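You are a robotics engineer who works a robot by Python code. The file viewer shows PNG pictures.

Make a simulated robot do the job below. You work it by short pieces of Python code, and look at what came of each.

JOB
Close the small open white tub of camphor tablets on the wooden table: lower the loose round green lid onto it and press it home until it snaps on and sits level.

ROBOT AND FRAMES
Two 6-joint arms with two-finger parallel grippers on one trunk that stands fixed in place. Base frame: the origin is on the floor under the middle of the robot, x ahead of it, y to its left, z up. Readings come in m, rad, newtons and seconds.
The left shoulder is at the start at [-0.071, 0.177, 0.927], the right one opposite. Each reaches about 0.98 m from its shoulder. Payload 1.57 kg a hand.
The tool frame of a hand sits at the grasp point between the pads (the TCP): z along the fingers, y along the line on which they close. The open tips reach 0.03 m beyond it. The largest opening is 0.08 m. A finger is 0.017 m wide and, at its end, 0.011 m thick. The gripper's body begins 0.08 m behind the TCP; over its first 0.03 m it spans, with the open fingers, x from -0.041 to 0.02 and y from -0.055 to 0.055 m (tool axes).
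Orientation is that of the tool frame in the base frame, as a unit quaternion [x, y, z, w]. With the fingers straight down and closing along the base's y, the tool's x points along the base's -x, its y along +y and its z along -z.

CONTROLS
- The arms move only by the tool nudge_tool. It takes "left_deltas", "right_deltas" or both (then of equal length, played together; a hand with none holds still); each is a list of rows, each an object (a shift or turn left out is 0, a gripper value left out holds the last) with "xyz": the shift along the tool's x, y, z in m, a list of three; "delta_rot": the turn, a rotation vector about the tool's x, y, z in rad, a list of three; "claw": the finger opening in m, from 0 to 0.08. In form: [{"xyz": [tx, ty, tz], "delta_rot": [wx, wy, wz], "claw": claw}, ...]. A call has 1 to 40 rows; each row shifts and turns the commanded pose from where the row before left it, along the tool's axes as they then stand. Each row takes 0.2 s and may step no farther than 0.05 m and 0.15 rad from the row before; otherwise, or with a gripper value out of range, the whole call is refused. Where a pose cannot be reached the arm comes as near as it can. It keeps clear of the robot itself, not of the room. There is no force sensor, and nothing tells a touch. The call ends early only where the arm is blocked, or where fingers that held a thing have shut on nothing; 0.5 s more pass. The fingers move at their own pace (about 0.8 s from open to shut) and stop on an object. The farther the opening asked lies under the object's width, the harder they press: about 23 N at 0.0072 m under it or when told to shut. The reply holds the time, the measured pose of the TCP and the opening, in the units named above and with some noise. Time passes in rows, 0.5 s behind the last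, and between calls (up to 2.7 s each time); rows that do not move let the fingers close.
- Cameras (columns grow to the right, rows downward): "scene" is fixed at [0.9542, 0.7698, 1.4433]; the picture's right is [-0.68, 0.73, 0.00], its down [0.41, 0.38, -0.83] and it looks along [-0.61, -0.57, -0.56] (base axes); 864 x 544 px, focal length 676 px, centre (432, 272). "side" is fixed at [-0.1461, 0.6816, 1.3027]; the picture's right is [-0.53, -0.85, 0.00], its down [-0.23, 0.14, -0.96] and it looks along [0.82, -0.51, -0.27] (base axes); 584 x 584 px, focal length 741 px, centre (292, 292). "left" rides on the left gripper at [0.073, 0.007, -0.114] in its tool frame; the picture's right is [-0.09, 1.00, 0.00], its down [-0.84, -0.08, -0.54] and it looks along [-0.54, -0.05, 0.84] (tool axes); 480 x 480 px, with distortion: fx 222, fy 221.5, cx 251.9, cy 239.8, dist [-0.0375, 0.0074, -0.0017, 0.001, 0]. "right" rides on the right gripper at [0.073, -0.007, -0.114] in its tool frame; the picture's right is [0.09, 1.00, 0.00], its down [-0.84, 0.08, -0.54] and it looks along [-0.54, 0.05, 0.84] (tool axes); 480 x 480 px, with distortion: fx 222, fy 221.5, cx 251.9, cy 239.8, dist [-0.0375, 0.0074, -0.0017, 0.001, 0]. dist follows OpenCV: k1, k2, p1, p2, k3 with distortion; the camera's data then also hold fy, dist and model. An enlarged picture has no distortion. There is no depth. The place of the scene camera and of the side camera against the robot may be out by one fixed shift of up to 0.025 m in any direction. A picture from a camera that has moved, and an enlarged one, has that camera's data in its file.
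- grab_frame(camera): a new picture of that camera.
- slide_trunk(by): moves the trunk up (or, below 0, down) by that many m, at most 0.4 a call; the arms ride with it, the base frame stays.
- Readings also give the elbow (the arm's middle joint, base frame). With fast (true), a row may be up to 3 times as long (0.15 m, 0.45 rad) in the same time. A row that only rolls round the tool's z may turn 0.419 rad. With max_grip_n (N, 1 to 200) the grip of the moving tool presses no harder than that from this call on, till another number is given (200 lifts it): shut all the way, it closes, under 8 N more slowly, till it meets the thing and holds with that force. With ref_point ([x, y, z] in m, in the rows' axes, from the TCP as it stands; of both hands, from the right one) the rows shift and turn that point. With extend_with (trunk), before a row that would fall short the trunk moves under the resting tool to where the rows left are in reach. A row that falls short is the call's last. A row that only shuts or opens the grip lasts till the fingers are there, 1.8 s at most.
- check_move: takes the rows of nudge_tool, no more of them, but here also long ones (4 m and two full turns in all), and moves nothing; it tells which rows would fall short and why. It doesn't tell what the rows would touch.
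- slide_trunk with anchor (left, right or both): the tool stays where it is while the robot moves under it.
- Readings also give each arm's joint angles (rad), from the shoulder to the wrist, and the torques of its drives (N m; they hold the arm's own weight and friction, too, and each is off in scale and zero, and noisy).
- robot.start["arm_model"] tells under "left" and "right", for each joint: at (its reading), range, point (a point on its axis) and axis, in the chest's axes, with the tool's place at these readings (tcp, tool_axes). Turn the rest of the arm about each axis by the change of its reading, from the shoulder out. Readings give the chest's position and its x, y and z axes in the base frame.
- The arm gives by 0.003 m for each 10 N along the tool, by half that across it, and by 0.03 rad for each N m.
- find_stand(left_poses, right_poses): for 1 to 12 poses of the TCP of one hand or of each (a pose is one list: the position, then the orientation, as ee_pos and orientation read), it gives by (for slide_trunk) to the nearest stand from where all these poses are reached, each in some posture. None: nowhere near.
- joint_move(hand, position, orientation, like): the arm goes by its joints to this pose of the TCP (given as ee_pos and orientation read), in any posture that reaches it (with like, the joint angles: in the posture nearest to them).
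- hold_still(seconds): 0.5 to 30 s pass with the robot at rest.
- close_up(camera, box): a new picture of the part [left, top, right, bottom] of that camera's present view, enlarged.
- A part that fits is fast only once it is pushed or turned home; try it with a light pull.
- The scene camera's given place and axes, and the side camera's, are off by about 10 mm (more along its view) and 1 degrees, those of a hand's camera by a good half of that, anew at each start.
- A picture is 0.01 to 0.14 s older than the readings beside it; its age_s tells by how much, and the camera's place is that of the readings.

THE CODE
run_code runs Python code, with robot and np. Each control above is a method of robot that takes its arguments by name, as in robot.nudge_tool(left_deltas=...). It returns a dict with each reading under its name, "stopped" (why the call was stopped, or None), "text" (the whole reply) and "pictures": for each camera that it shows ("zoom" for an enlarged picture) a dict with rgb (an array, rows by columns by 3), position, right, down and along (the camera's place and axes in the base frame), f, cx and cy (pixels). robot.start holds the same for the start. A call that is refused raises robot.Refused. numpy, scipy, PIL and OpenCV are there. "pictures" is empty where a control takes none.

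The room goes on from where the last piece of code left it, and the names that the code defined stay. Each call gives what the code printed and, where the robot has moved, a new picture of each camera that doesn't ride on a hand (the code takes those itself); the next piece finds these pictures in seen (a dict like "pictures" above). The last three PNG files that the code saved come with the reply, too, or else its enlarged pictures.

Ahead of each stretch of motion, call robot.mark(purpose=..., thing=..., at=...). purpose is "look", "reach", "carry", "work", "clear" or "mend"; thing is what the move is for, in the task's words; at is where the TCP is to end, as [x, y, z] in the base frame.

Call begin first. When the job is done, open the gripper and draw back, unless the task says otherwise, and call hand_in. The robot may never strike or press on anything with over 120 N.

Request:
begin()

```text
The code runs in /workdir/runs/start0.
time_s: 0.0
left_ee_pos: [0.2559, 0.3572, 1.1675]
left_orientation: [0.0, 1.0, 0.0, 0.001]
left_opening: 0.0799
left_joint angles: [0.642, -0.192, 0.0, 0.99, 0.108, 1.428, -0.651]
left_joint torques: [0.86, -8.28, 0.04, -8.56, -0.06, 0.03, -0.01]
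left_elbow: [-0.0632, 0.1362, 1.2712]
right_ee_pos: [0.413, 0.0083, 1.1963]
right_orientation: [-0.001, 1.0, 0.0, 0.0]
right_opening: 0.0799
right_joint angles: [-0.44, 0.426, 0.0, 0.639, -0.077, 1.408, 0.445]
right_joint torques: [-1.22, -18.38, -0.1, -8.13, -0.08, 0.03, -0.27]
right_elbow: [0.1114, -0.1156, 1.2113]
trunk travel left (down, up): [-0.211, 0.117]
chest position: [-0.0998, -0.0007, 0.9322]
chest axes: [[0.9841, 0.0004, -0.1777], [-0.0004, 1.0, 0.0], [0.1777, 0.0001, 0.9841]]
at 0 s; pictures: scene, side
```

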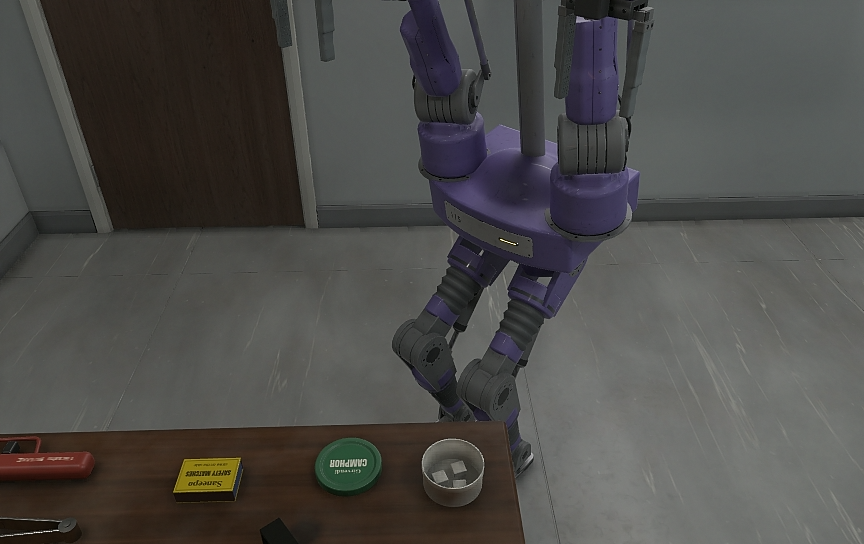

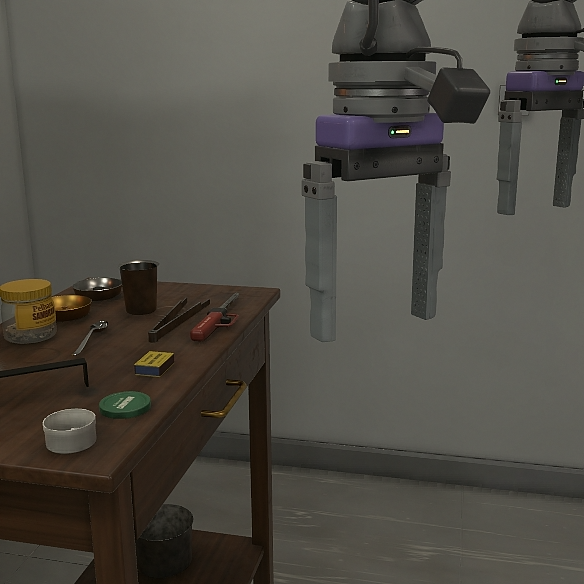

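```python
from PIL import Image
import json
S=robot.start
print({k:v for k,v in S.items() if k not in('pictures','text','arm_model')})
for k,p in S['pictures'].items():
    print(k,{a:b for a,b in p.items() if a!='rgb'})
print(S['arm_model'])
z1=robot.close_up(camera='scene',box=[300,410,500,536])['pictures']['zoom']
z2=robot.close_up(camera='side',box=[30,355,160,485])['pictures']['zoom']
l=robot.grab_frame(camera='left')['pictures']['left']
r=robot.grab_frame(camera='right')['pictures']['right']
for z in (z1,z2,l,r): print({a:b for a,b in z.items() if a!='rgb'},z['rgb'].shape)
Image.fromarray(z1['rgb']).save('z1.png');Image.fromarray(z2['rgb']).save('z2.png')
Image.fromarray(np.hstack([l['rgb'],r['rgb']])).save('h.png')
```

```text
{'stopped': None, 'time_s': 0.0, 'left_ee_pos': [0.2559, 0.3572, 1.1675], 'left_orientation': [0.0, 1.0, 0.0, 0.001], 'left_opening': 0.0799, 'left_joint angles': [0.642, -0.192, 0.0, 0.99, 0.108, 1.428, -0.651], 'left_joint torques': [0.86, -8.28, 0.04, -8.56, -0.06, 0.03, -0.01], 'left_elbow': [-0.0632, 0.1362, 1.2712], 'right_ee_pos': [0.413, 0.0083, 1.1963], 'right_orientation': [-0.001, 1.0, 0.0, 0.0], 'right_opening': 0.0799, 'right_joint angles': [-0.44, 0.426, 0.0, 0.639, -0.077, 1.408, 0.445], 'right_joint torques': [-1.22, -18.38, -0.1, -8.13, -0.08, 0.03, -0.27], 'right_elbow': [0.1114, -0.1156, 1.2113], 'trunk travel left (down, up)': [-0.211, 0.117], 'chest position': [-0.0998, -0.0007, 0.9322], 'chest axes': [[0.9841, 0.0004, -0.1777], [-0.0004, 1.0, 0.0], [0.1777, 0.0001, 0.9841]]}
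scene {'position': array([0.9542, 0.7698, 1.4433]), 'right': array([-0.6811,  0.7321,  0.    ]), 'down': array([ 0.4063,  0.378 , -0.8319]), 'along': array([-0.609 , -0.5666, -0.555 ]), 'f': 675.9, 'cx': 432.0, 'cy': 272.0, 'age_s': 0.08}
right {'position': array([3.404e-01, 5.000e-04, 1.310e+00]), 'right': array([-9.160e-02,  9.958e-01, -8.000e-04]), 'down': array([0.8368, 0.0773, 0.5421]), 'along': array([ 0.5398,  0.049 , -0.8403]), 'f': 222.0, 'cx': 251.9, 'cy': 239.8, 'fy': 221.5, 'dist': array([-0.0375,  0.0074, -0.0017,  0.001 ,  0.    ]), 'model': 'radial', 'age_s': 0.081}
left {'position': array([0.1835, 0.3626, 1.2818]), 'right': array([9.270e-02, 9.957e-01, 9.000e-04]), 'down': array([ 0.837 , -0.0784,  0.5415]), 'along': array([ 0.5392, -0.0494, -0.8407]), 'f': 222.0, 'cx': 251.9, 'cy': 239.8, 'fy': 221.5, 'dist': array([-0.0375,  0.0074, -0.0017,  0.001 ,  0.    ]), 'model': 'radial', 'age_s': 0.089}
side {'position': array([-0.1461,  0.6816,  1.3027]), 'right': array([-0.5314, -0.8471,  0.    ]), 'down': array([-0.2304,  0.1445, -0.9623]), 'along': array([ 0.8152, -0.5114, -0.2719]), 'f': 741.3, 'cx': 292.0, 'cy': 292.0, 'age_s': 0.109}
{'left': {'at': [0.64315, -0.19181, 0.0, 0.98873, 0.10751, 1.42803, -0.65014], 'range': [[-2.25147, 2.25147], [-0.90757, 1.46608], [0.0, 0.0], [0.48869, 2.9147], [-2.86234, 2.86234], [-2.00713, 2.00713], [-3.00197, 3.00197]], 'point': [[0.03, 0.1766, -0.1619], [0.03, 0.1766, 0.0], [0.0143, 0.1648, 0.1011], [-0.0224, 0.1373, 0.3369], [0.1894, 0.296, 0.511], [0.2694, 0.356, 0.511], [0.281, 0.356, 0.4471]], 'axis': [[0.0, 0.0, 1.0], [0.0, 0.0, 0.0], [0.0, 0.0, 0.0], [0.0, 0.0, 0.0], [-0.8003, -0.5997, 0.0], [-0.5962, 0.7956, -0.1074], [-0.1776, -0.0002, 0.9841]], 'slides': [False, False, False, False, False, False, False], 'tcp':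 [0.3085, 0.356, 0.2945], 'tool_axes': [[-0.9841, -0.0006, -0.1776], [-0.0006, 1.0, 0.0001], [0.1776, 0.0002, -0.9841]]}, 'right': {'at': [-0.43947, 0.42603, 0.0, 0.63914, -0.07645, 1.40883, 0.44523], 'range': [[-2.25147, 2.25147], [-0.90757, 1.46608], [0.0, 0.0], [0.48869, 2.9147], [-2.86234, 2.86234], [-2.00713, 2.00713], [-3.00197, 3.00197]], 'point': [[0.03, -0.1766, -0.1619], [0.03, -0.1766, 0.0], [0.0685, -0.1585, 0.0938], [0.1584, -0.1162, 0.3125], [0.3294, -0.0358, 0.5668], [0.4199, 0.0068, 0.5668], [0.4314, 0.0068, 0.5028]], 'axis': [[0.0, 0.0, -1.0], [0.0, 0.0, 0.0], [0.0, 0.0, 0.0], [0.0, 0.0, 0.0], [0.905, 0.4255, 0.0], [-0.4243, 0.9023, -0.0764], [0.178, 0.0003, -0.984]], 'slides': [False, False, False, False, False, False, False], 'tcp': [0.459, 0.0068, 0.3503], 'tool_axes': [[-0.984, -0.0005, -0.178], [-0.0005, 1.0, 0.0003], [0.178, 0.0003, -0.984]]}}
{'position': array([0.9542, 0.7698, 1.4433]), 'right': array([-0.6811,  0.7321,  0.    ]), 'down': array([ 0.4063,  0.378 , -0.8319]), 'along': array([-0.609 , -0.5666, -0.555 ]), 'f': 2918.1, 'cx': 570.2, 'cy': -595.8, 'age_s': 0.08} (544, 864, 3)
{'position': array([-0.1461,  0.6816,  1.3027]), 'right': array([-0.5314, -0.8471,  0.    ]), 'down': array([-0.2304,  0.1445, -0.9623]), 'along': array([ 0.8152, -0.5114, -0.2719]), 'f': 3330.3, 'cx': 1177.0, 'cy': -283.0, 'age_s': 0.109} (584, 584, 3)
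{'position': array([0.1835, 0.3626, 1.2818]), 'right': array([9.270e-02, 9.957e-01, 9.000e-04]), 'down': array([ 0.837 , -0.0784,  0.5415]), 'along': array([ 0.5392, -0.0494, -0.8407]), 'f': 222.0, 'cx': 251.9, 'cy': 239.8, 'fy': 221.5, 'dist': array([-0.0375,  0.0074, -0.0017,  0.001 ,  0.    ]), 'model': 'radial', 'age_s': 0.089} (480, 480, 3)
{'position': array([3.404e-01, 5.000e-04, 1.310e+00]), 'right': array([-9.160e-02,  9.958e-01, -8.000e-04]), 'down': array([0.8368, 0.0773, 0.5421]), 'along': array([ 0.5398,  0.049 , -0.8403]), 'f': 222.0, 'cx': 251.9, 'cy': 239.8, 'fy': 221.5, 'dist': array([-0.0375,  0.0074, -0.0017,  0.001 ,  0.    ]), 'model': 'radial', 'age_s': 0.081} (480, 480, 3)
at 0 s; pictures: z1.png, z2.png, h.png
```

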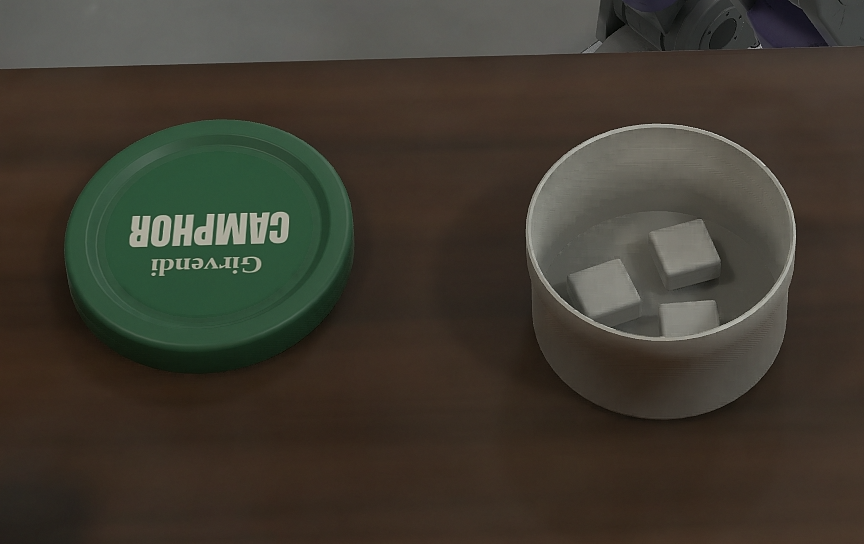

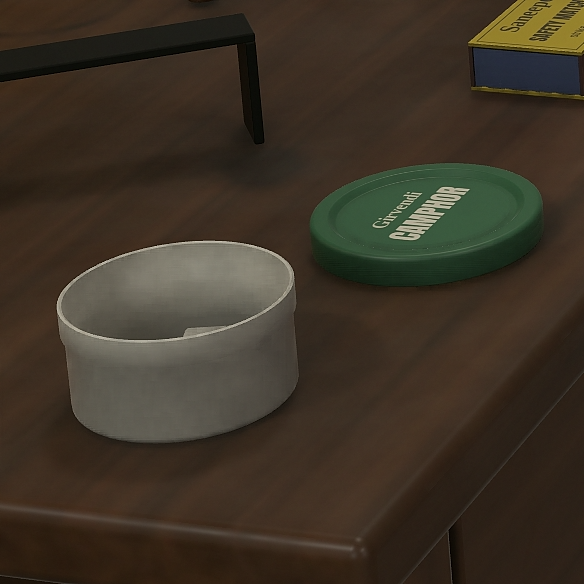

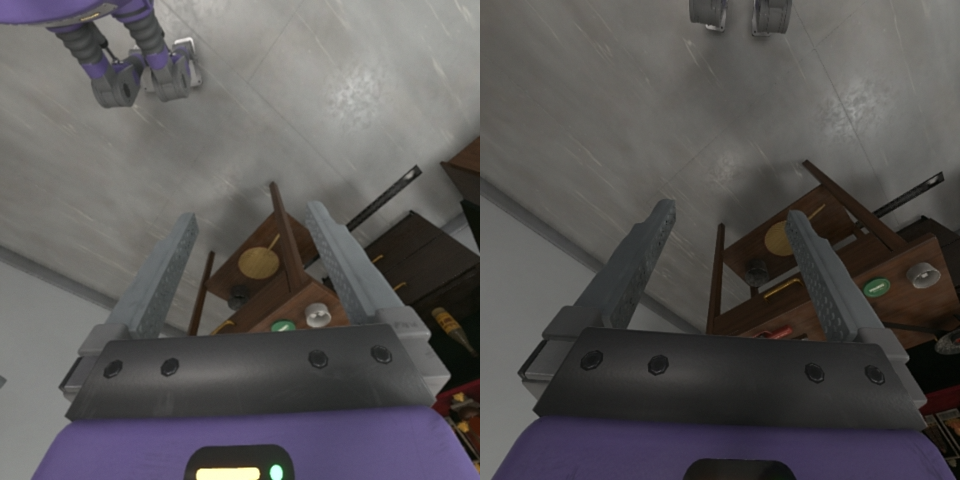

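```python
import cv2
from scipy.optimize import least_squares
from scipy.spatial.transform import Rotation as R
def ray(p,u,v):
    if 'dist' in p and p.get('dist') is not None:
        K=np.array([[p['f'],0,p['cx']],[0,p.get('fy',p['f']),p['cy']],[0,0,1]])
        x,y=cv2.undistortPoints(np.array([[[u,v]]],float),K,np.array(p['dist'],float))[0,0]
    else: x,y=(u-p['cx'])/p['f'],(v-p['cy'])/p['f']
    d=x*np.array(p['right'])+y*np.array(p['down'])+np.array(p['along'])
    return np.array(p['position']),d/np.linalg.norm(d)
def proj(p,X):
    X=np.atleast_2d(X)-np.array(p['position'])
    c=np.stack([X@np.array(p['right']),X@np.array(p['down']),X@np.array(p['along'])],1)
    if 'dist' in p and p.get('dist') is not None:
        K=np.array([[p['f'],0,p['cx']],[0,p.get('fy',p['f']),p['cy']],[0,0,1]])
        return cv2.projectPoints(c,np.zeros(3),np.zeros(3),K,np.array(p['dist'],float))[0][:,0]
    return np.stack([p['cx']+p['f']*c[:,0]/c[:,2],p['cy']+p['f']*c[:,1]/c[:,2]],1)
def tri(rs):
    A=np.zeros((3,3));b=np.zeros(3)
    for o,d in rs:
        M=np.eye(3)-np.outer(d,d);A+=M;b+=M@o
    X=np.linalg.solve(A,b)
    return X,[np.linalg.norm(np.cross(X-o,d)) for o,d in rs]
print('tub rim',tri([ray(z1,661,232),ray(z2,176,291)]))
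print('lid top',tri([ray(z1,209,235),ray(z2,427,212)]))
for c,b,n in [('scene',[400,425,544,516],'a'),('right',[370,240,470,340],'b'),('left',[255,270,355,370],'c')]:
    globals()['zz'+n]=robot.close_up(camera=c,box=b)['pictures']['zoom']
    Image.fromarray(globals()['zz'+n]['rgb']).save(n+'.png')
```

```text
tub rim (array([0.62653845, 0.49100644, 0.94050173]), [np.float64(0.0011143907375960745), np.float64(0.0011143907375960483)])
lid top (array([0.68384762, 0.40622853, 0.92012246]), [np.float64(0.00036784590615651283), np.float64(0.000367845906156346)])
at 0 s; pictures: a.png, b.png, c.png
```

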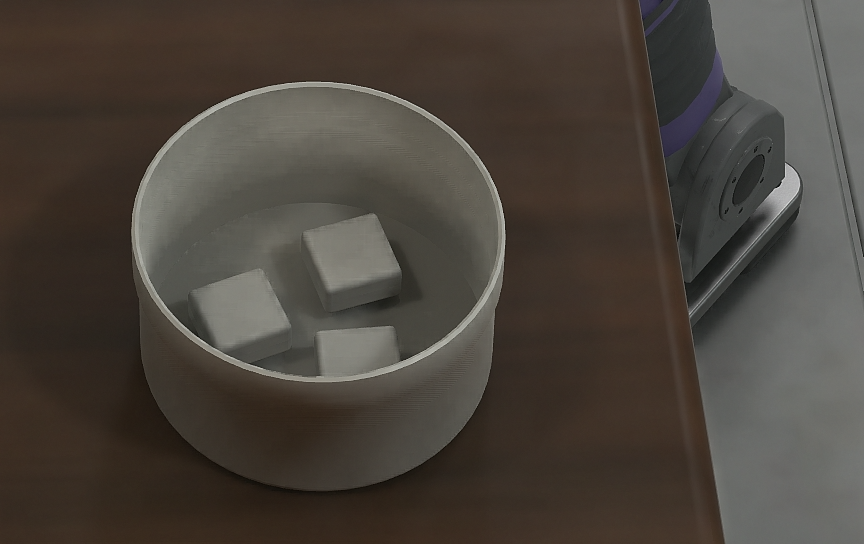

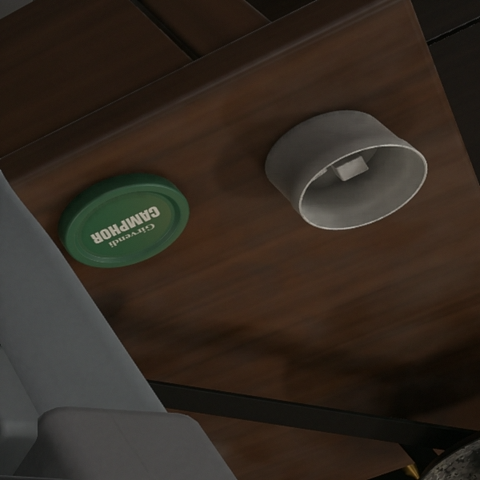

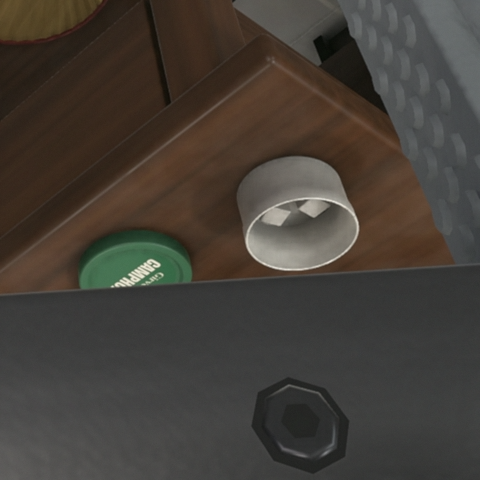

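```python
print('tub rim 4',tri([ray(z1,661,232),ray(z2,176,291),ray(zzb,363,187),ray(zzc,301.5,233)]))
print('tub rim hands',tri([ray(zzb,363,187),ray(zzc,301.5,233)]))
def circ(c,r,n=360):
    t=np.linspace(0,2*np.pi,n,endpoint=False)
    return np.array(c)+r*np.stack([np.cos(t),np.sin(t),0*t],1)
def onplane(p,pts,z):
    out=[]
    for u,v in pts:
        o,d=ray(p,u,v);out.append(o+d*(z-o[2])/d[2])
    return np.array(out)
def fitc(P):
    A=np.c_[2*P[:,0],2*P[:,1],np.ones(len(P))];s=np.linalg.lstsq(A,(P[:,:2]**2).sum(1),rcond=None)[0]
    r=np.sqrt(s[2]+s[0]**2+s[1]**2);return s[:2],r,np.std(np.linalg.norm(P[:,:2]-s[:2],axis=1)-r)
print('tub z1',fitc(onplane(z1,[(526,230),(796,232),(658,123),(665,341)],.9405)))
print('tub z2',fitc(onplane(z2,[(56,305),(295,274),(205,240),(140,341)],.9405)))
def overlay(p,circs,name,sc=1):
    im=cv2.resize(np.ascontiguousarray(p['rgb']),None,fx=sc,fy=sc,interpolation=cv2.INTER_CUBIC)
    for c,r,col in circs:
        for u,v in proj(p,circ(c,r,120)):
            if abs(u)<1e4 and abs(v)<1e4: cv2.circle(im,(int(round((u+.5)*sc-.5)),int(round((v+.5)*sc-.5))),1,col,-1)
    if name: Image.fromarray(im).save(name)
    return im
C=[([.6265,.491,.9405],.0303,(255,0,0)),([.6265,.491,.909],.0295,(0,255,255)),([.6838,.4062,.920],.032,(255,0,0)),([.6838,.4062,.909],.0325,(0,255,255))]
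overlay(z1,C,'a.png');overlay(z2,C,'b.png');overlay(zzb,C,'c.png')
```

```text
tub rim 4 (array([0.63774584, 0.48524708, 0.94031263]), [np.float64(0.012742137609375577), np.float64(0.004732110869940101), np.float64(0.009498945748823743), np.float64(0.00646063945989701)])
tub rim hands (array([0.64696001, 0.48190885, 0.93825263]), [np.float64(0.00040332905680664984), np.float64(0.00040332905680655405)])
tub z1 (array([0.6260015 , 0.49147195]), np.float64(0.029745839957596328), np.float64(0.00031971070380348913))
tub z2 (array([0.62885393, 0.48924564]), np.float64(0.028644625880239142), np.float64(7.824272959586436e-05))
at 0 s; pictures: a.png, b.png, c.png
```

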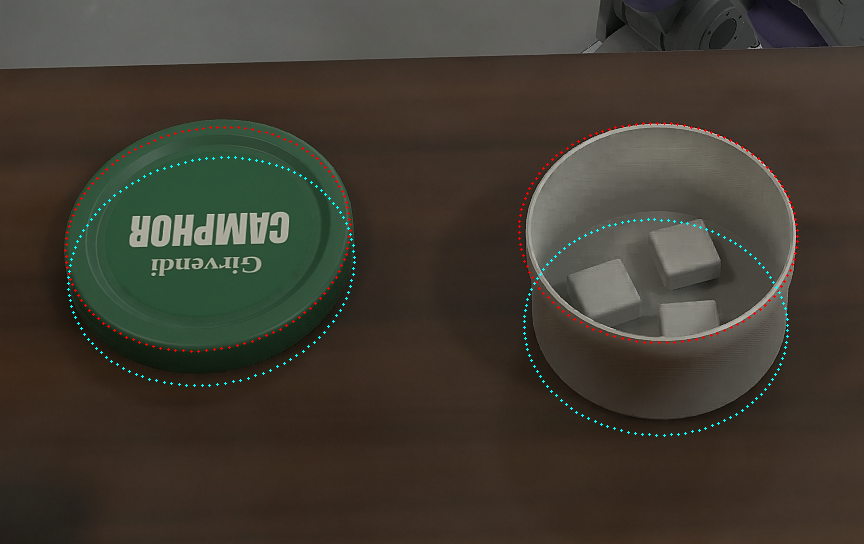

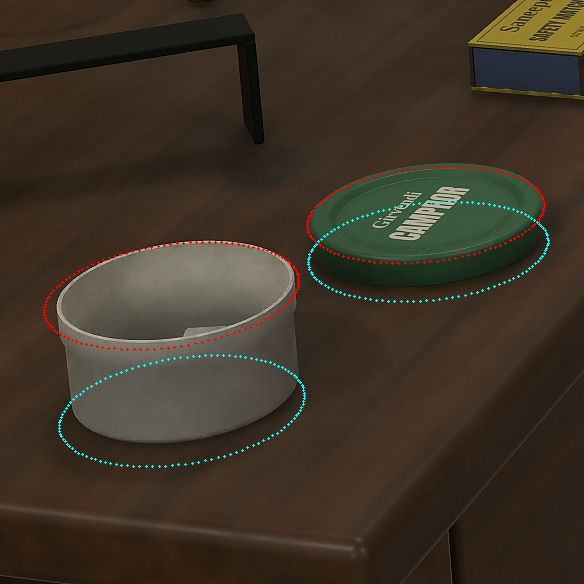

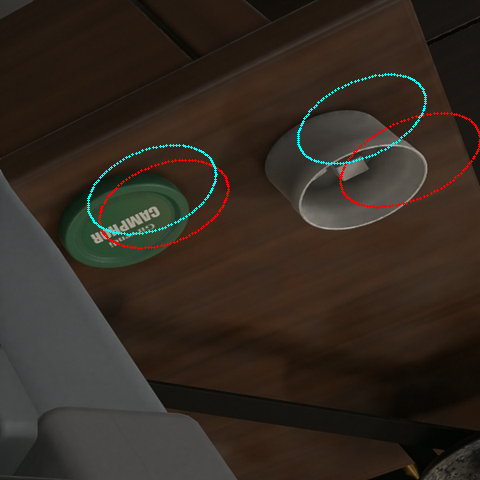

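```python
print('tub b',fitc(onplane(zzb,[(299,207),(427,168),(390,145),(335,230)],.9385)))
print('tub c',fitc(onplane(zzc,[(245,238),(359,227),(309,196),(294,271)],.9385)))
print('lid', onplane(zzb,[(125,225)],.918))
def Rtool(yaw,tilt):
    # fingers down, then leaned outward (fingers point away from robot) by tilt, yaw about base z
    return R.from_euler('z',yaw)*R.from_euler('y',-tilt)*R.from_quat([0,1,0,0])
lid=np.array([.704,.397,.912]);tub=np.array([.647,.482,.938])
for tilt in (0,10,20,30,40):
    Rt=Rtool(np.radians(17),np.radians(tilt));zt=Rt.apply([0,0,1])
    poses=[list(map(float,np.r_[p-0.03*zt,Rt.as_quat()])) for p in (lid,lid+[0,0,.07],tub,tub+[0,0,.05])]
    try:
        r_=robot.find_stand(left_poses=poses);print(tilt,r_['text'])
    except robot.Refused as e: print(tilt,'ref',e)
```

```text
tub b (array([0.64749201, 0.4813255 ]), np.float64(0.028825769744146423), np.float64(2.6179363039296485e-05))
tub c (array([0.64863541, 0.48225416]), np.float64(0.029573101651880727), np.float64(0.0005097509950410985))
lid [[0.70163987 0.39483783 0.918     ]]
0 by: None
10 by: None
20 by: 0.1
30 by: 0.1
40 by: 0.1
at 0 s; pictures: scene, side
```

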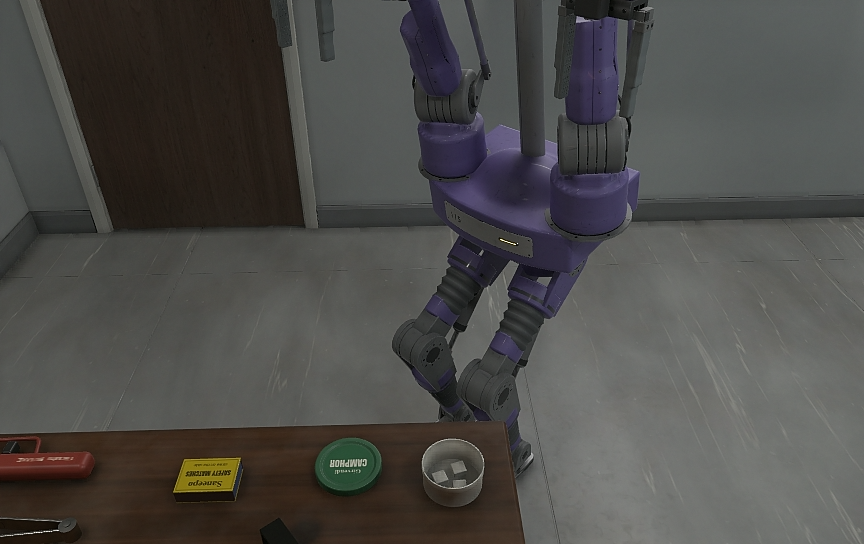

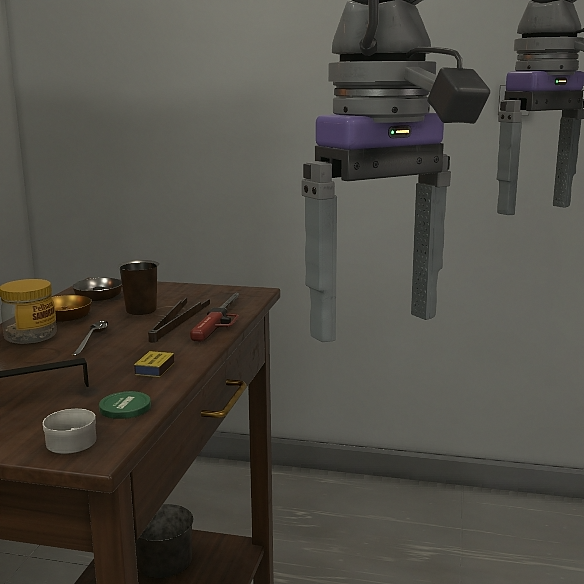

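```python
def fs(tips,yaw,tilt):
    Rt=Rtool(np.radians(yaw),np.radians(tilt));zt=Rt.apply([0,0,1])
    poses=[list(map(float,np.r_[np.array(p)-0.03*zt,Rt.as_quat()])) for p in tips]
    return robot.find_stand(left_poses=poses)['text'].split('\n')[0]
for tilt in (0,5,10,12,14,16,18,20,25,30,45,50,60):
    print(tilt,'lid',fs([lid],17,tilt),'| lid+5',fs([lid+[0,0,.05]],17,tilt),'| tub',fs([tub],23,tilt),'| tub+3',fs([tub+[0,0,.03]],23,tilt))
Rt=Rtool(np.radians(17),np.radians(20));R0=R.from_quat(S['left_orientation'])
tg=lid-0.03*Rt.apply([0,0,1])
print(robot.check_move(left_deltas=[{'xyz':list(map(float,R0.inv().apply(tg-np.array(S['left_ee_pos'])))),'delta_rot':list(map(float,(R0.inv()*Rt).as_rotvec()))}])['text'])
zs=robot.close_up(camera='side',box=[280,160,470,350])['pictures']['zoom']
zt_=robot.close_up(camera='side',box=[0,250,250,500])['pictures']['zoom']
```

```text
0 lid by: None | lid+5 by: None | tub by: None | tub+3 by: None
5 lid by: None | lid+5 by: None | tub by: None | tub+3 by: None
10 lid by: None | lid+5 by: None | tub by: 0.1 | tub+3 by: None
12 lid by: None | lid+5 by: None | tub by: 0.1 | tub+3 by: 0.1
14 lid by: 0.1 | lid+5 by: None | tub by: 0.1 | tub+3 by: 0.1
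16 lid by: 0.1 | lid+5 by: 0.1 | tub by: 0.1 | tub+3 by: 0.1
18 lid by: 0.1 | lid+5 by: 0.1 | tub by: 0.1 | tub+3 by: 0.1
20 lid by: 0.1 | lid+5 by: 0.1 | tub by: 0.1 | tub+3 by: 0.1
25 lid by: 0.1 | lid+5 by: 0.1 | tub by: 0.1 | tub+3 by: 0.1
30 lid by: 0.1 | lid+5 by: 0.1 | tub by: 0.1 | tub+3 by: 0.1
45 lid by: 0.1 | lid+5 by: 0.1 | tub by: 0.1 | tub+3 by: 0.1
50 lid by: 0.1 | lid+5 by: 0.1 | tub by: 0.0 | tub+3 by: 0.1
60 lid by: 0.0 | lid+5 by: 0.0 | tub by: 0.0 | tub+3 by: 0.0
left hand would fall short: row 1 (row 1: the arm is stretched; short by 0.006 m and 0.0 rad; the last pose is in reach with the trunk moved by 0.1 m; with extend_with the robot looks for a place from which the rows are in reach)
at 0 s; pictures: scene, side, 068_zoom.png, 069_zoom.png
```

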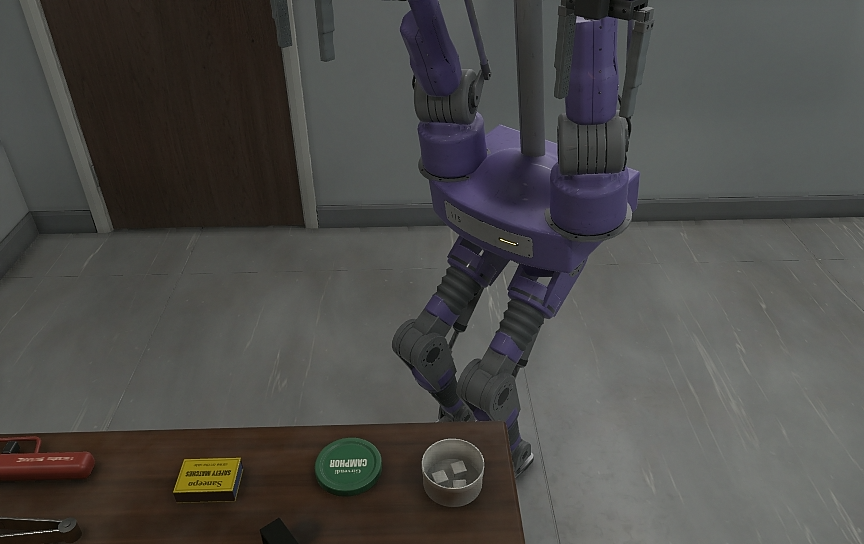

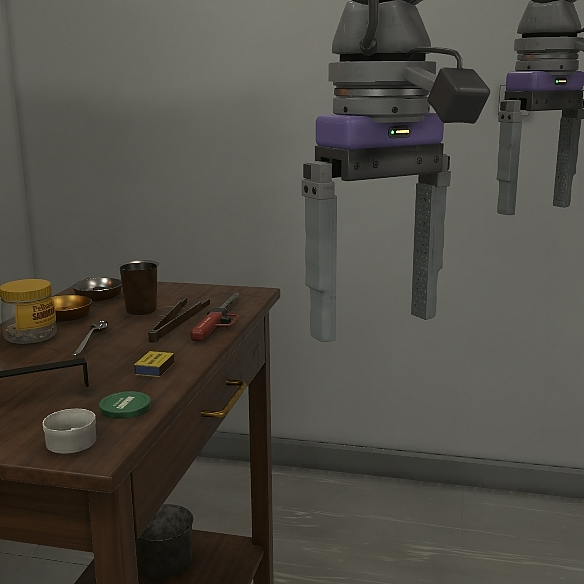

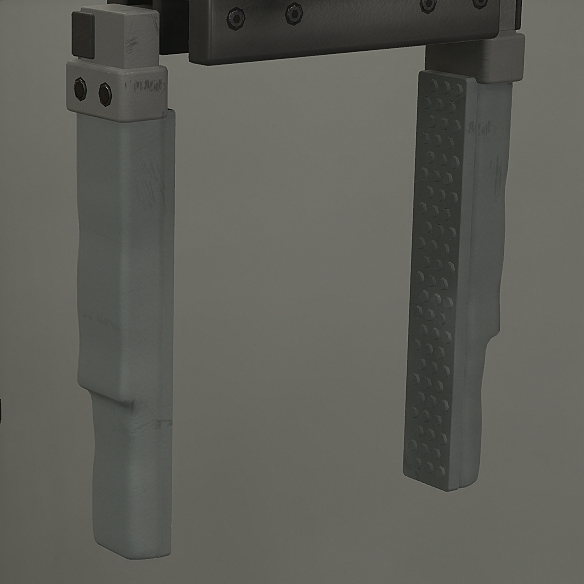

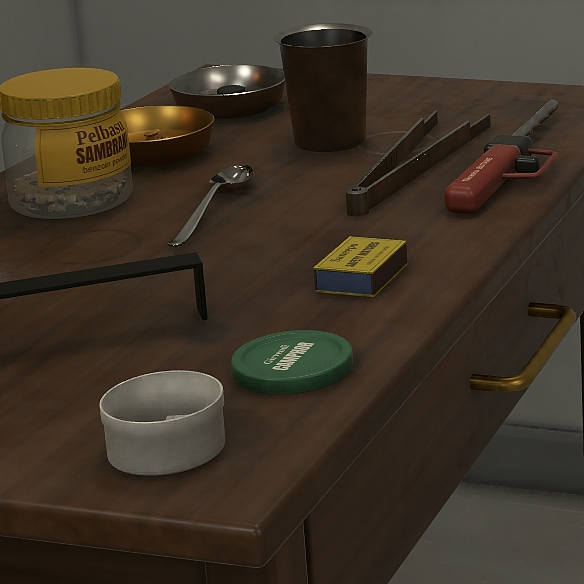

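```python
robot.mark(purpose='reach',thing='green lid',at=[0.695,0.395,0.94])
st=robot.slide_trunk(by=0.115,anchor='left')
print(st['text'])
def cur(st): return np.array(st['left_ee_pos']),R.from_quat(st['left_orientation'])
def chk(p0,R0,poses):
    rows=[]
    for p,Rt in poses:
        rows.append({'xyz':list(map(float,R0.inv().apply(p-p0))),'delta_rot':list(map(float,(R0.inv()*Rt).as_rotvec()))});p0,R0=p,Rt
    return robot.check_move(left_deltas=rows)['text'].split('\n')[0]
p0,R0=cur(st)
for tilt in (0,5,8,10,12,14,16,20):
    Rt=Rtool(np.radians(17),np.radians(tilt));zt=Rt.apply([0,0,1])
    for nm,p in (('lid',lid),('lid+5',lid+[0,0,.05]),('tub',tub),('tub+3',tub+[0,0,.03])):
        print(tilt,nm,chk(p0,R0,[(p-0.03*zt,Rt)])[:120])
```

```text
time_s: 2.4
left_ee_pos: [0.2548, 0.3559, 1.1675]
left_orientation: [0.0, 1.0, 0.0, 0.0]
left_opening: 0.0799
left_joint angles: [0.621, -0.318, 0.0, 1.468, 0.04, 1.515, -0.621]
left_joint torques: [-0.55, -4.78, 0.11, -9.56, 0.0, -0.04, 0.02]
left_elbow: [-0.0843, 0.1162, 1.3794]
right_ee_pos: [0.4142, 0.0068, 1.3109]
right_orientation: [-0.001, 1.0, 0.0, 0.0]
right_opening: 0.0799
right_joint angles: [-0.431, 0.225, 0.0, 0.972, -0.03, 1.508, 0.431]
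right_joint torques: [-0.37, -14.39, -0.07, -9.38, -0.16, -0.03, -0.2]
right_elbow: [0.0734, -0.144, 1.3752]
trunk travel left (down, up): [-0.326, 0.002]
chest position: [-0.05, 0.0003, 1.049]
chest axes: [[0.9975, 0.0, -0.0702], [0.0, 1.0, 0.0], [0.0702, 0.0, 0.9975]]
0 lid left hand would fall short: row 1 (row 1: the arm is stretched; short by 0.01 m and 0.0 rad; no clear posture reaches th
0 lid+5 left hand would fall short: row 1 (row 1: the arm is stretched; short by 0.024 m and 0.017 rad; no clear posture reaches
0 tub every row is in reach
0 tub+3 every row is in reach
5 lid every row is in reach
5 lid+5 every row is in reach
5 tub every row is in reach
5 tub+3 every row is in reach
8 lid every row is in reach
8 lid+5 every row is in reach
8 tub every row is in reach
8 tub+3 every row is in reach
10 lid every row is in reach
10 lid+5 every row is in reach
10 tub every row is in reach
10 tub+3 every row is in reach
12 lid every row is in reach
12 lid+5 every row is in reach
12 tub every row is in reach
12 tub+3 every row is in reach
14 lid every row is in reach
14 lid+5 every row is in reach
14 tub every row is in reach
14 tub+3 every row is in reach
16 lid every row is in reach
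16 lid+5 every row is in reach
16 tub every row is in reach
16 tub+3 every row is in reach
20 lid every row is in reach
20 lid+5 every row is in reach
20 tub every row is in reach
20 tub+3 every row is in reach
at 2 s; pictures: scene, side
```

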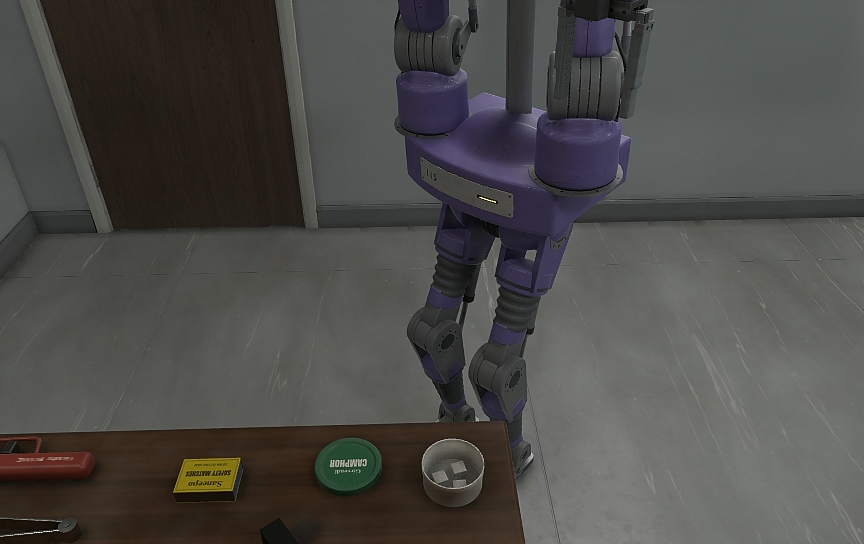

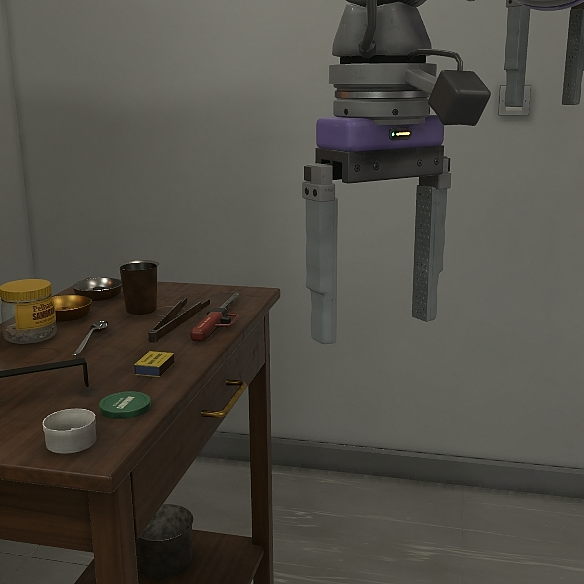

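```python
from scipy.spatial.transform import Slerp
RG=Rtool(np.radians(12),np.radians(8));ZG=RG.apply([0,0,1])
cmd=[p0.copy(),R0]
def rows_from(poses,claws=None):
    p,Rr=cmd;rows=[]
    for i,(q,Rq) in enumerate(poses):
        row={'xyz':[float(a) for a in Rr.inv().apply(q-p)],'delta_rot':[float(a) for a in (Rr.inv()*Rq).as_rotvec()]}
        if claws is not None and claws[i] is not None: row['claw']=float(claws[i])
        rows.append(row);p,Rr=q,Rq
    return rows
def path(ctrl,Rq,n):
    # Bezier from the commanded pose through control points, eased
    P=[cmd[0]]+[np.array(c,float) for c in ctrl]
    sl=Slerp([0,1],R.concatenate([cmd[1],Rq]));out=[]
    for i in range(1,n+1):
        t=i/n;s=t*t*(3-2*t)
        Q=list(P)
        while len(Q)>1: Q=[(1-s)*a+s*b for a,b in zip(Q[:-1],Q[1:])]
        out.append((Q[0],sl(s)))
    return out
def go(poses,claws=None,**kw):
    global st
    st=robot.nudge_tool(left_deltas=rows_from(poses,claws),**kw)
    cmd[0],cmd[1]=poses[-1][0].copy(),poses[-1][1]
    p,Rr=cur(st)
    print('stopped',st['stopped'],'t',st['time_s'],'pos',p,'err mm',np.round((p-cmd[0])*1e3,1),'rot err',np.round((Rr*cmd[1].inv()).as_rotvec(),4),'open',st['left_opening'])
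    print(' q',st['left_joint angles'],'tau',st['left_joint torques'],'chest',st['chest position'])
    return st
pre=np.array([.701,.395,.912+.06])-0.03*ZG
robot.mark(purpose='reach',thing='green lid',at=[float(a) for a in pre])
ps=path([[.62,.39,1.11],pre],RG,17)
print(robot.check_move(left_deltas=rows_from(ps))['text'])
go(ps)
print(st['pictures'].keys())
st1=st
h1=robot.grab_frame(camera='left')['pictures']['left']
Image.fromarray(h1['rgb']).resize((960,960),Image.BICUBIC).save('a.png')
```

```text
every row is in reach
stopped None t 6.2 pos [0.6976 0.3957 1.0012] err mm [ 0.7  1.6 -0.5] rot err [-0.0025  0.0025 -0.0047] open 0.0799
 q [0.307, 1.021, 0.0, 1.442, 0.037, 1.368, -0.105] tau [0.26, -27.07, 0.04, -9.84, -0.06, -0.16, 0.06] chest [-0.0497, 0.0003, 1.049]
dict_keys([])
at 6 s; pictures: scene, side, a.png
```

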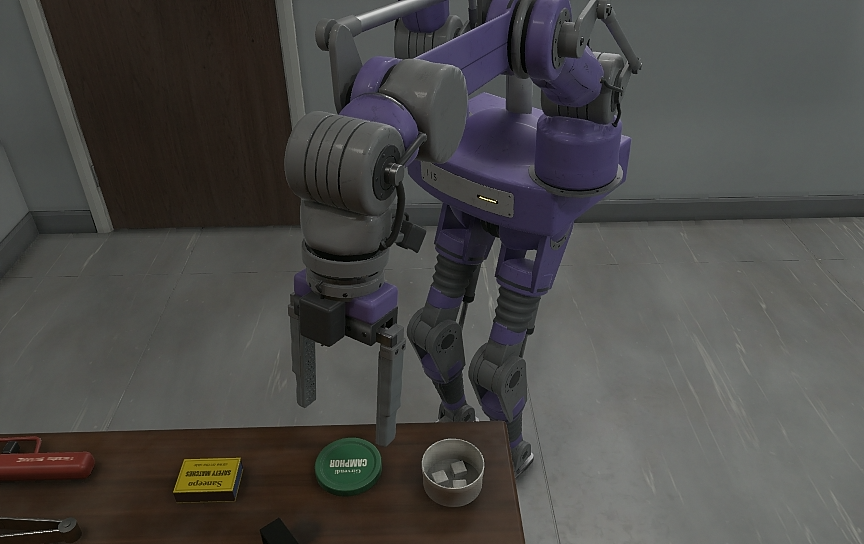

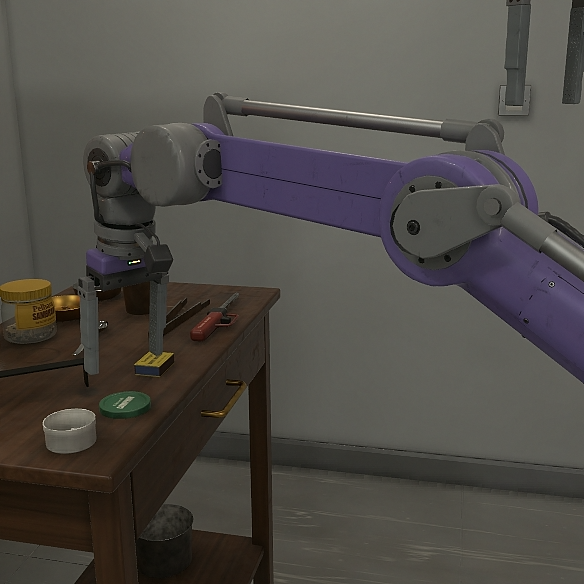

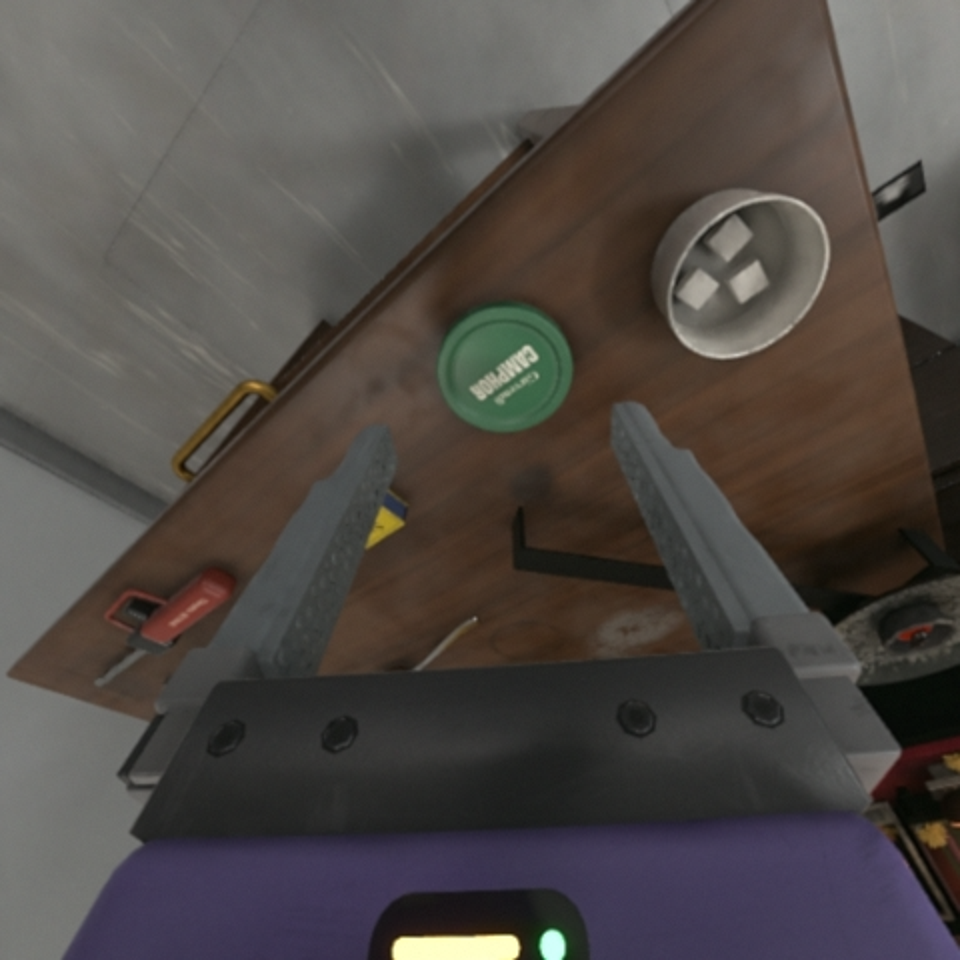

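```python
def zoom(c,b): return robot.close_up(camera=c,box=b)['pictures']['zoom']
def finger_pts(st,op=None):
    p,Rr=cur(st);op=st['left_opening'] if op is None else op
    L=[[sx*.0085,sy*(op/2+t),.03] for sy in(1,-1) for t in (0,.011) for sx in (1,-1)]
    return np.array(L),p+Rr.apply(L)
def markpts(im,p,X,col=(255,255,0),sc=1):
    for u,v in proj(p,X): cv2.circle(im,(int(round((u+.5)*sc-.5)),int(round((v+.5)*sc-.5))),2,col,-1)
    return im
s1=zoom('scene',[270,380,460,500]);d1=zoom('side',[70,325,175,430]);hz1=zoom('left',[170,110,340,280])
L,X=finger_pts(st1)
for p,n,sc in((s1,'a',1.5),(d1,'b',2),(hz1,'c',2)):
    im=overlay(p,[],None,sc);markpts(im,p,X,sc=sc);Image.fromarray(im).save(n+'.png');print(np.round(proj(p,X)*sc))
```

```text
[[636. 438.]
 [559. 510.]
 [703. 471.]
 [627. 544.]
 [178. 213.]
 [ 96. 276.]
 [119. 184.]
 [ 36. 246.]]
[[ 332.  486.]
 [ 252.  425.]
 [ 241.  513.]
 [ 161.  451.]
 [ 953.  306.]
 [ 870.  251.]
 [1033.  283.]
 [ 950.  228.]]
[[780. 520.]
 [774. 639.]
 [869. 512.]
 [858. 633.]
 [149. 574.]
 [177. 688.]
 [ 64. 581.]
 [ 97. 694.]]
at 6 s; pictures: a.png, b.png, c.png
```

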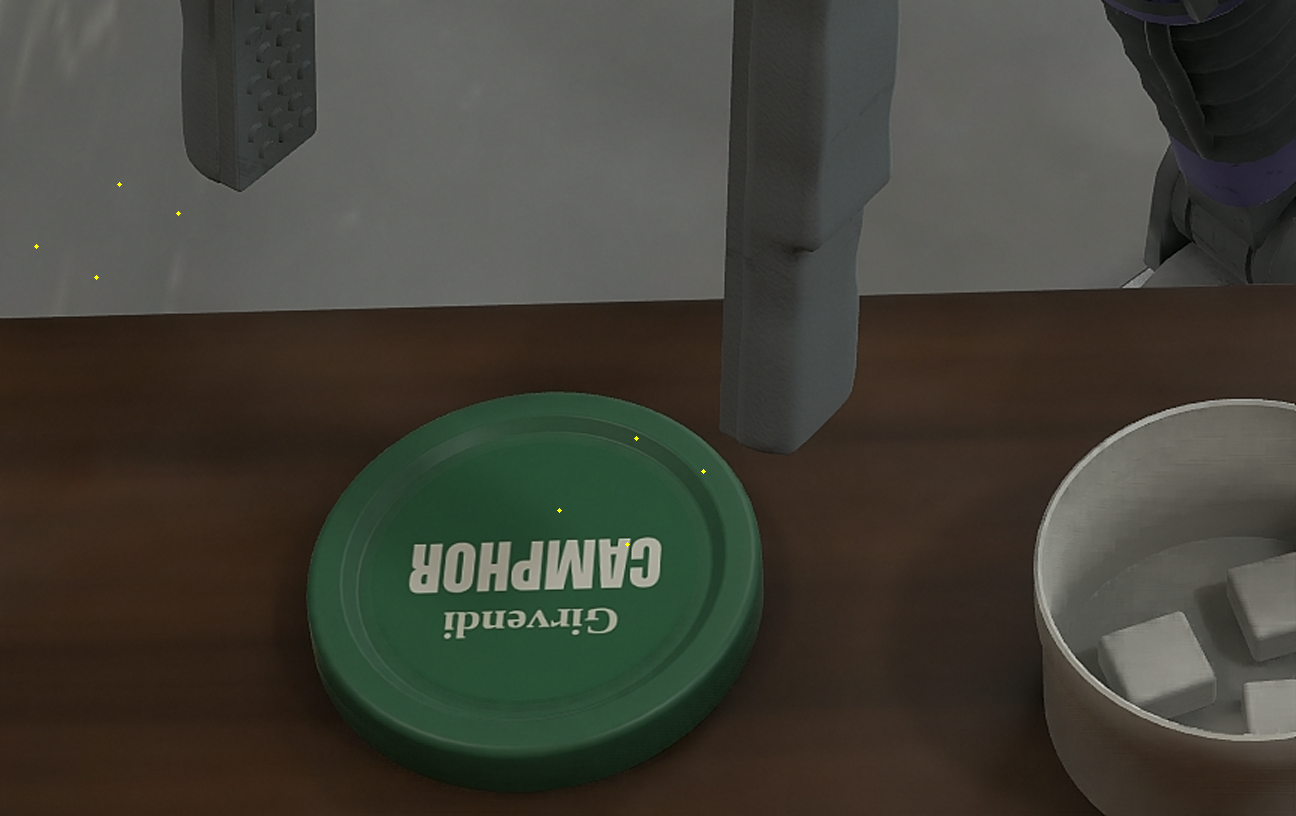

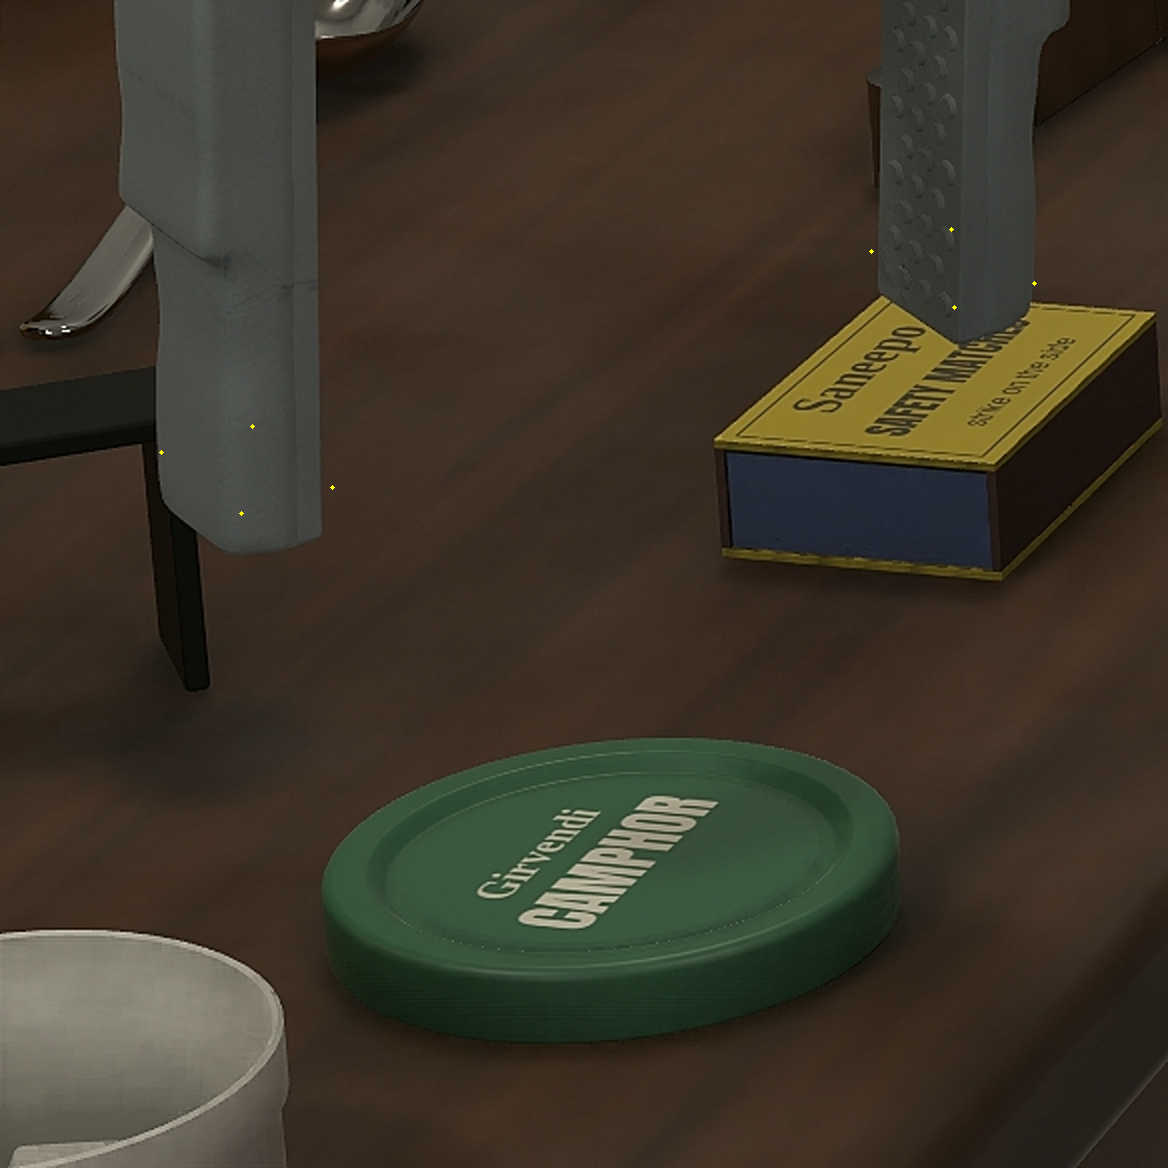

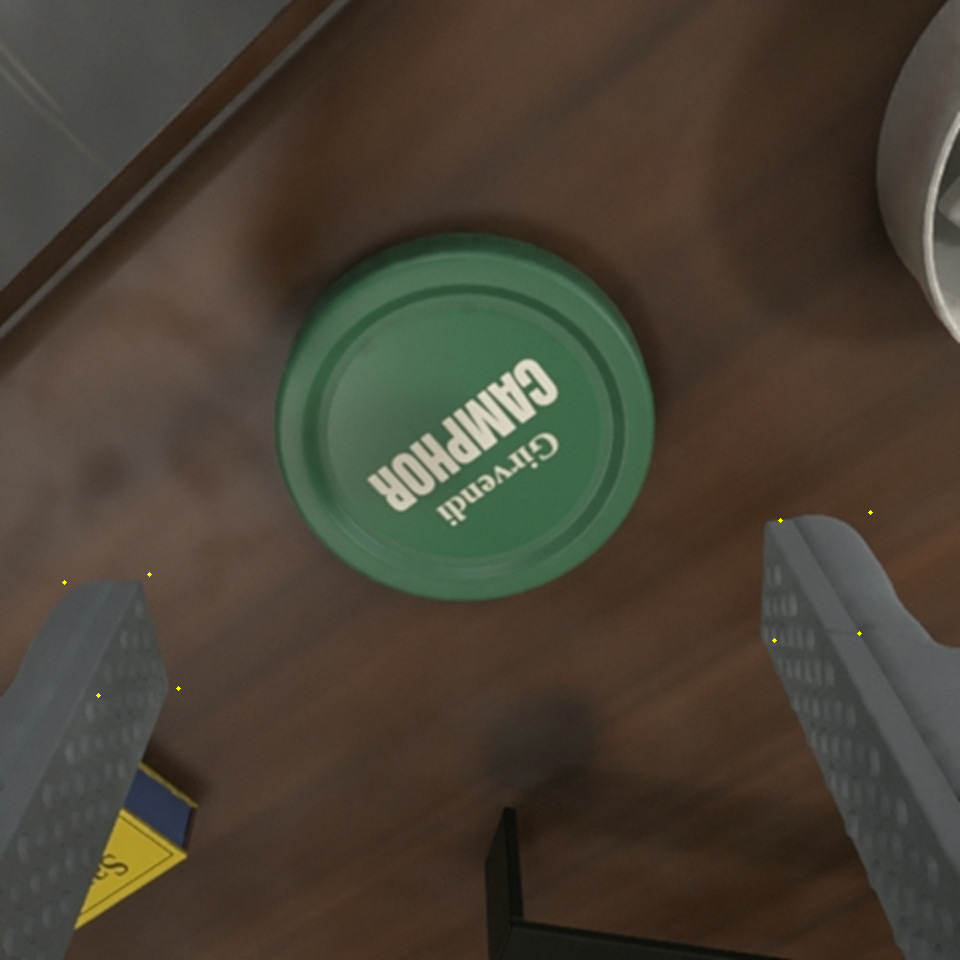

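```python
from scipy.ndimage import map_coordinates, gaussian_filter
ht1=zoom('left',[315,80,425,190]);dt1=zoom('side',[25,375,125,475])
Image.fromarray(ht1['rgb']).resize((960,960),Image.BICUBIC).save('a.png')
Image.fromarray(dt1['rgb']).resize((1168,1168),Image.BICUBIC).save('b.png')
def green_contour(p,thr=None):
    im=gaussian_filter(p['rgb'].astype(float),(0.8,0.8,0));g=(im[...,1]-im[...,0])/(im[...,1]+im[...,0]+5)
    m=(g>(0.08 if thr is None else thr)).astype(np.uint8)
    cs,_=cv2.findContours(m,cv2.RETR_EXTERNAL,cv2.CHAIN_APPROX_NONE)
    return max(cs,key=cv2.contourArea)[:,0].astype(float)
ims=[]
for p in (s1,d1,hz1):
    c=green_contour(p);im=p['rgb'].copy()
    for u,v in c[::4]: im[int(v),int(u)]=(255,0,0)
    x0,y0=c.min(0).astype(int)-10;ims.append(cv2.resize(im[max(y0,0):y0+340,x0:x0+340],None,fx=1.5,fy=1.5))
H=max(i.shape[0] for i in ims)
Image.fromarray(np.hstack([np.pad(i,((0,H-i.shape[0]),(0,0),(0,0))) for i in ims])).save('c.png')
```

```text
at 6 s; pictures: a.png, b.png, c.png
```

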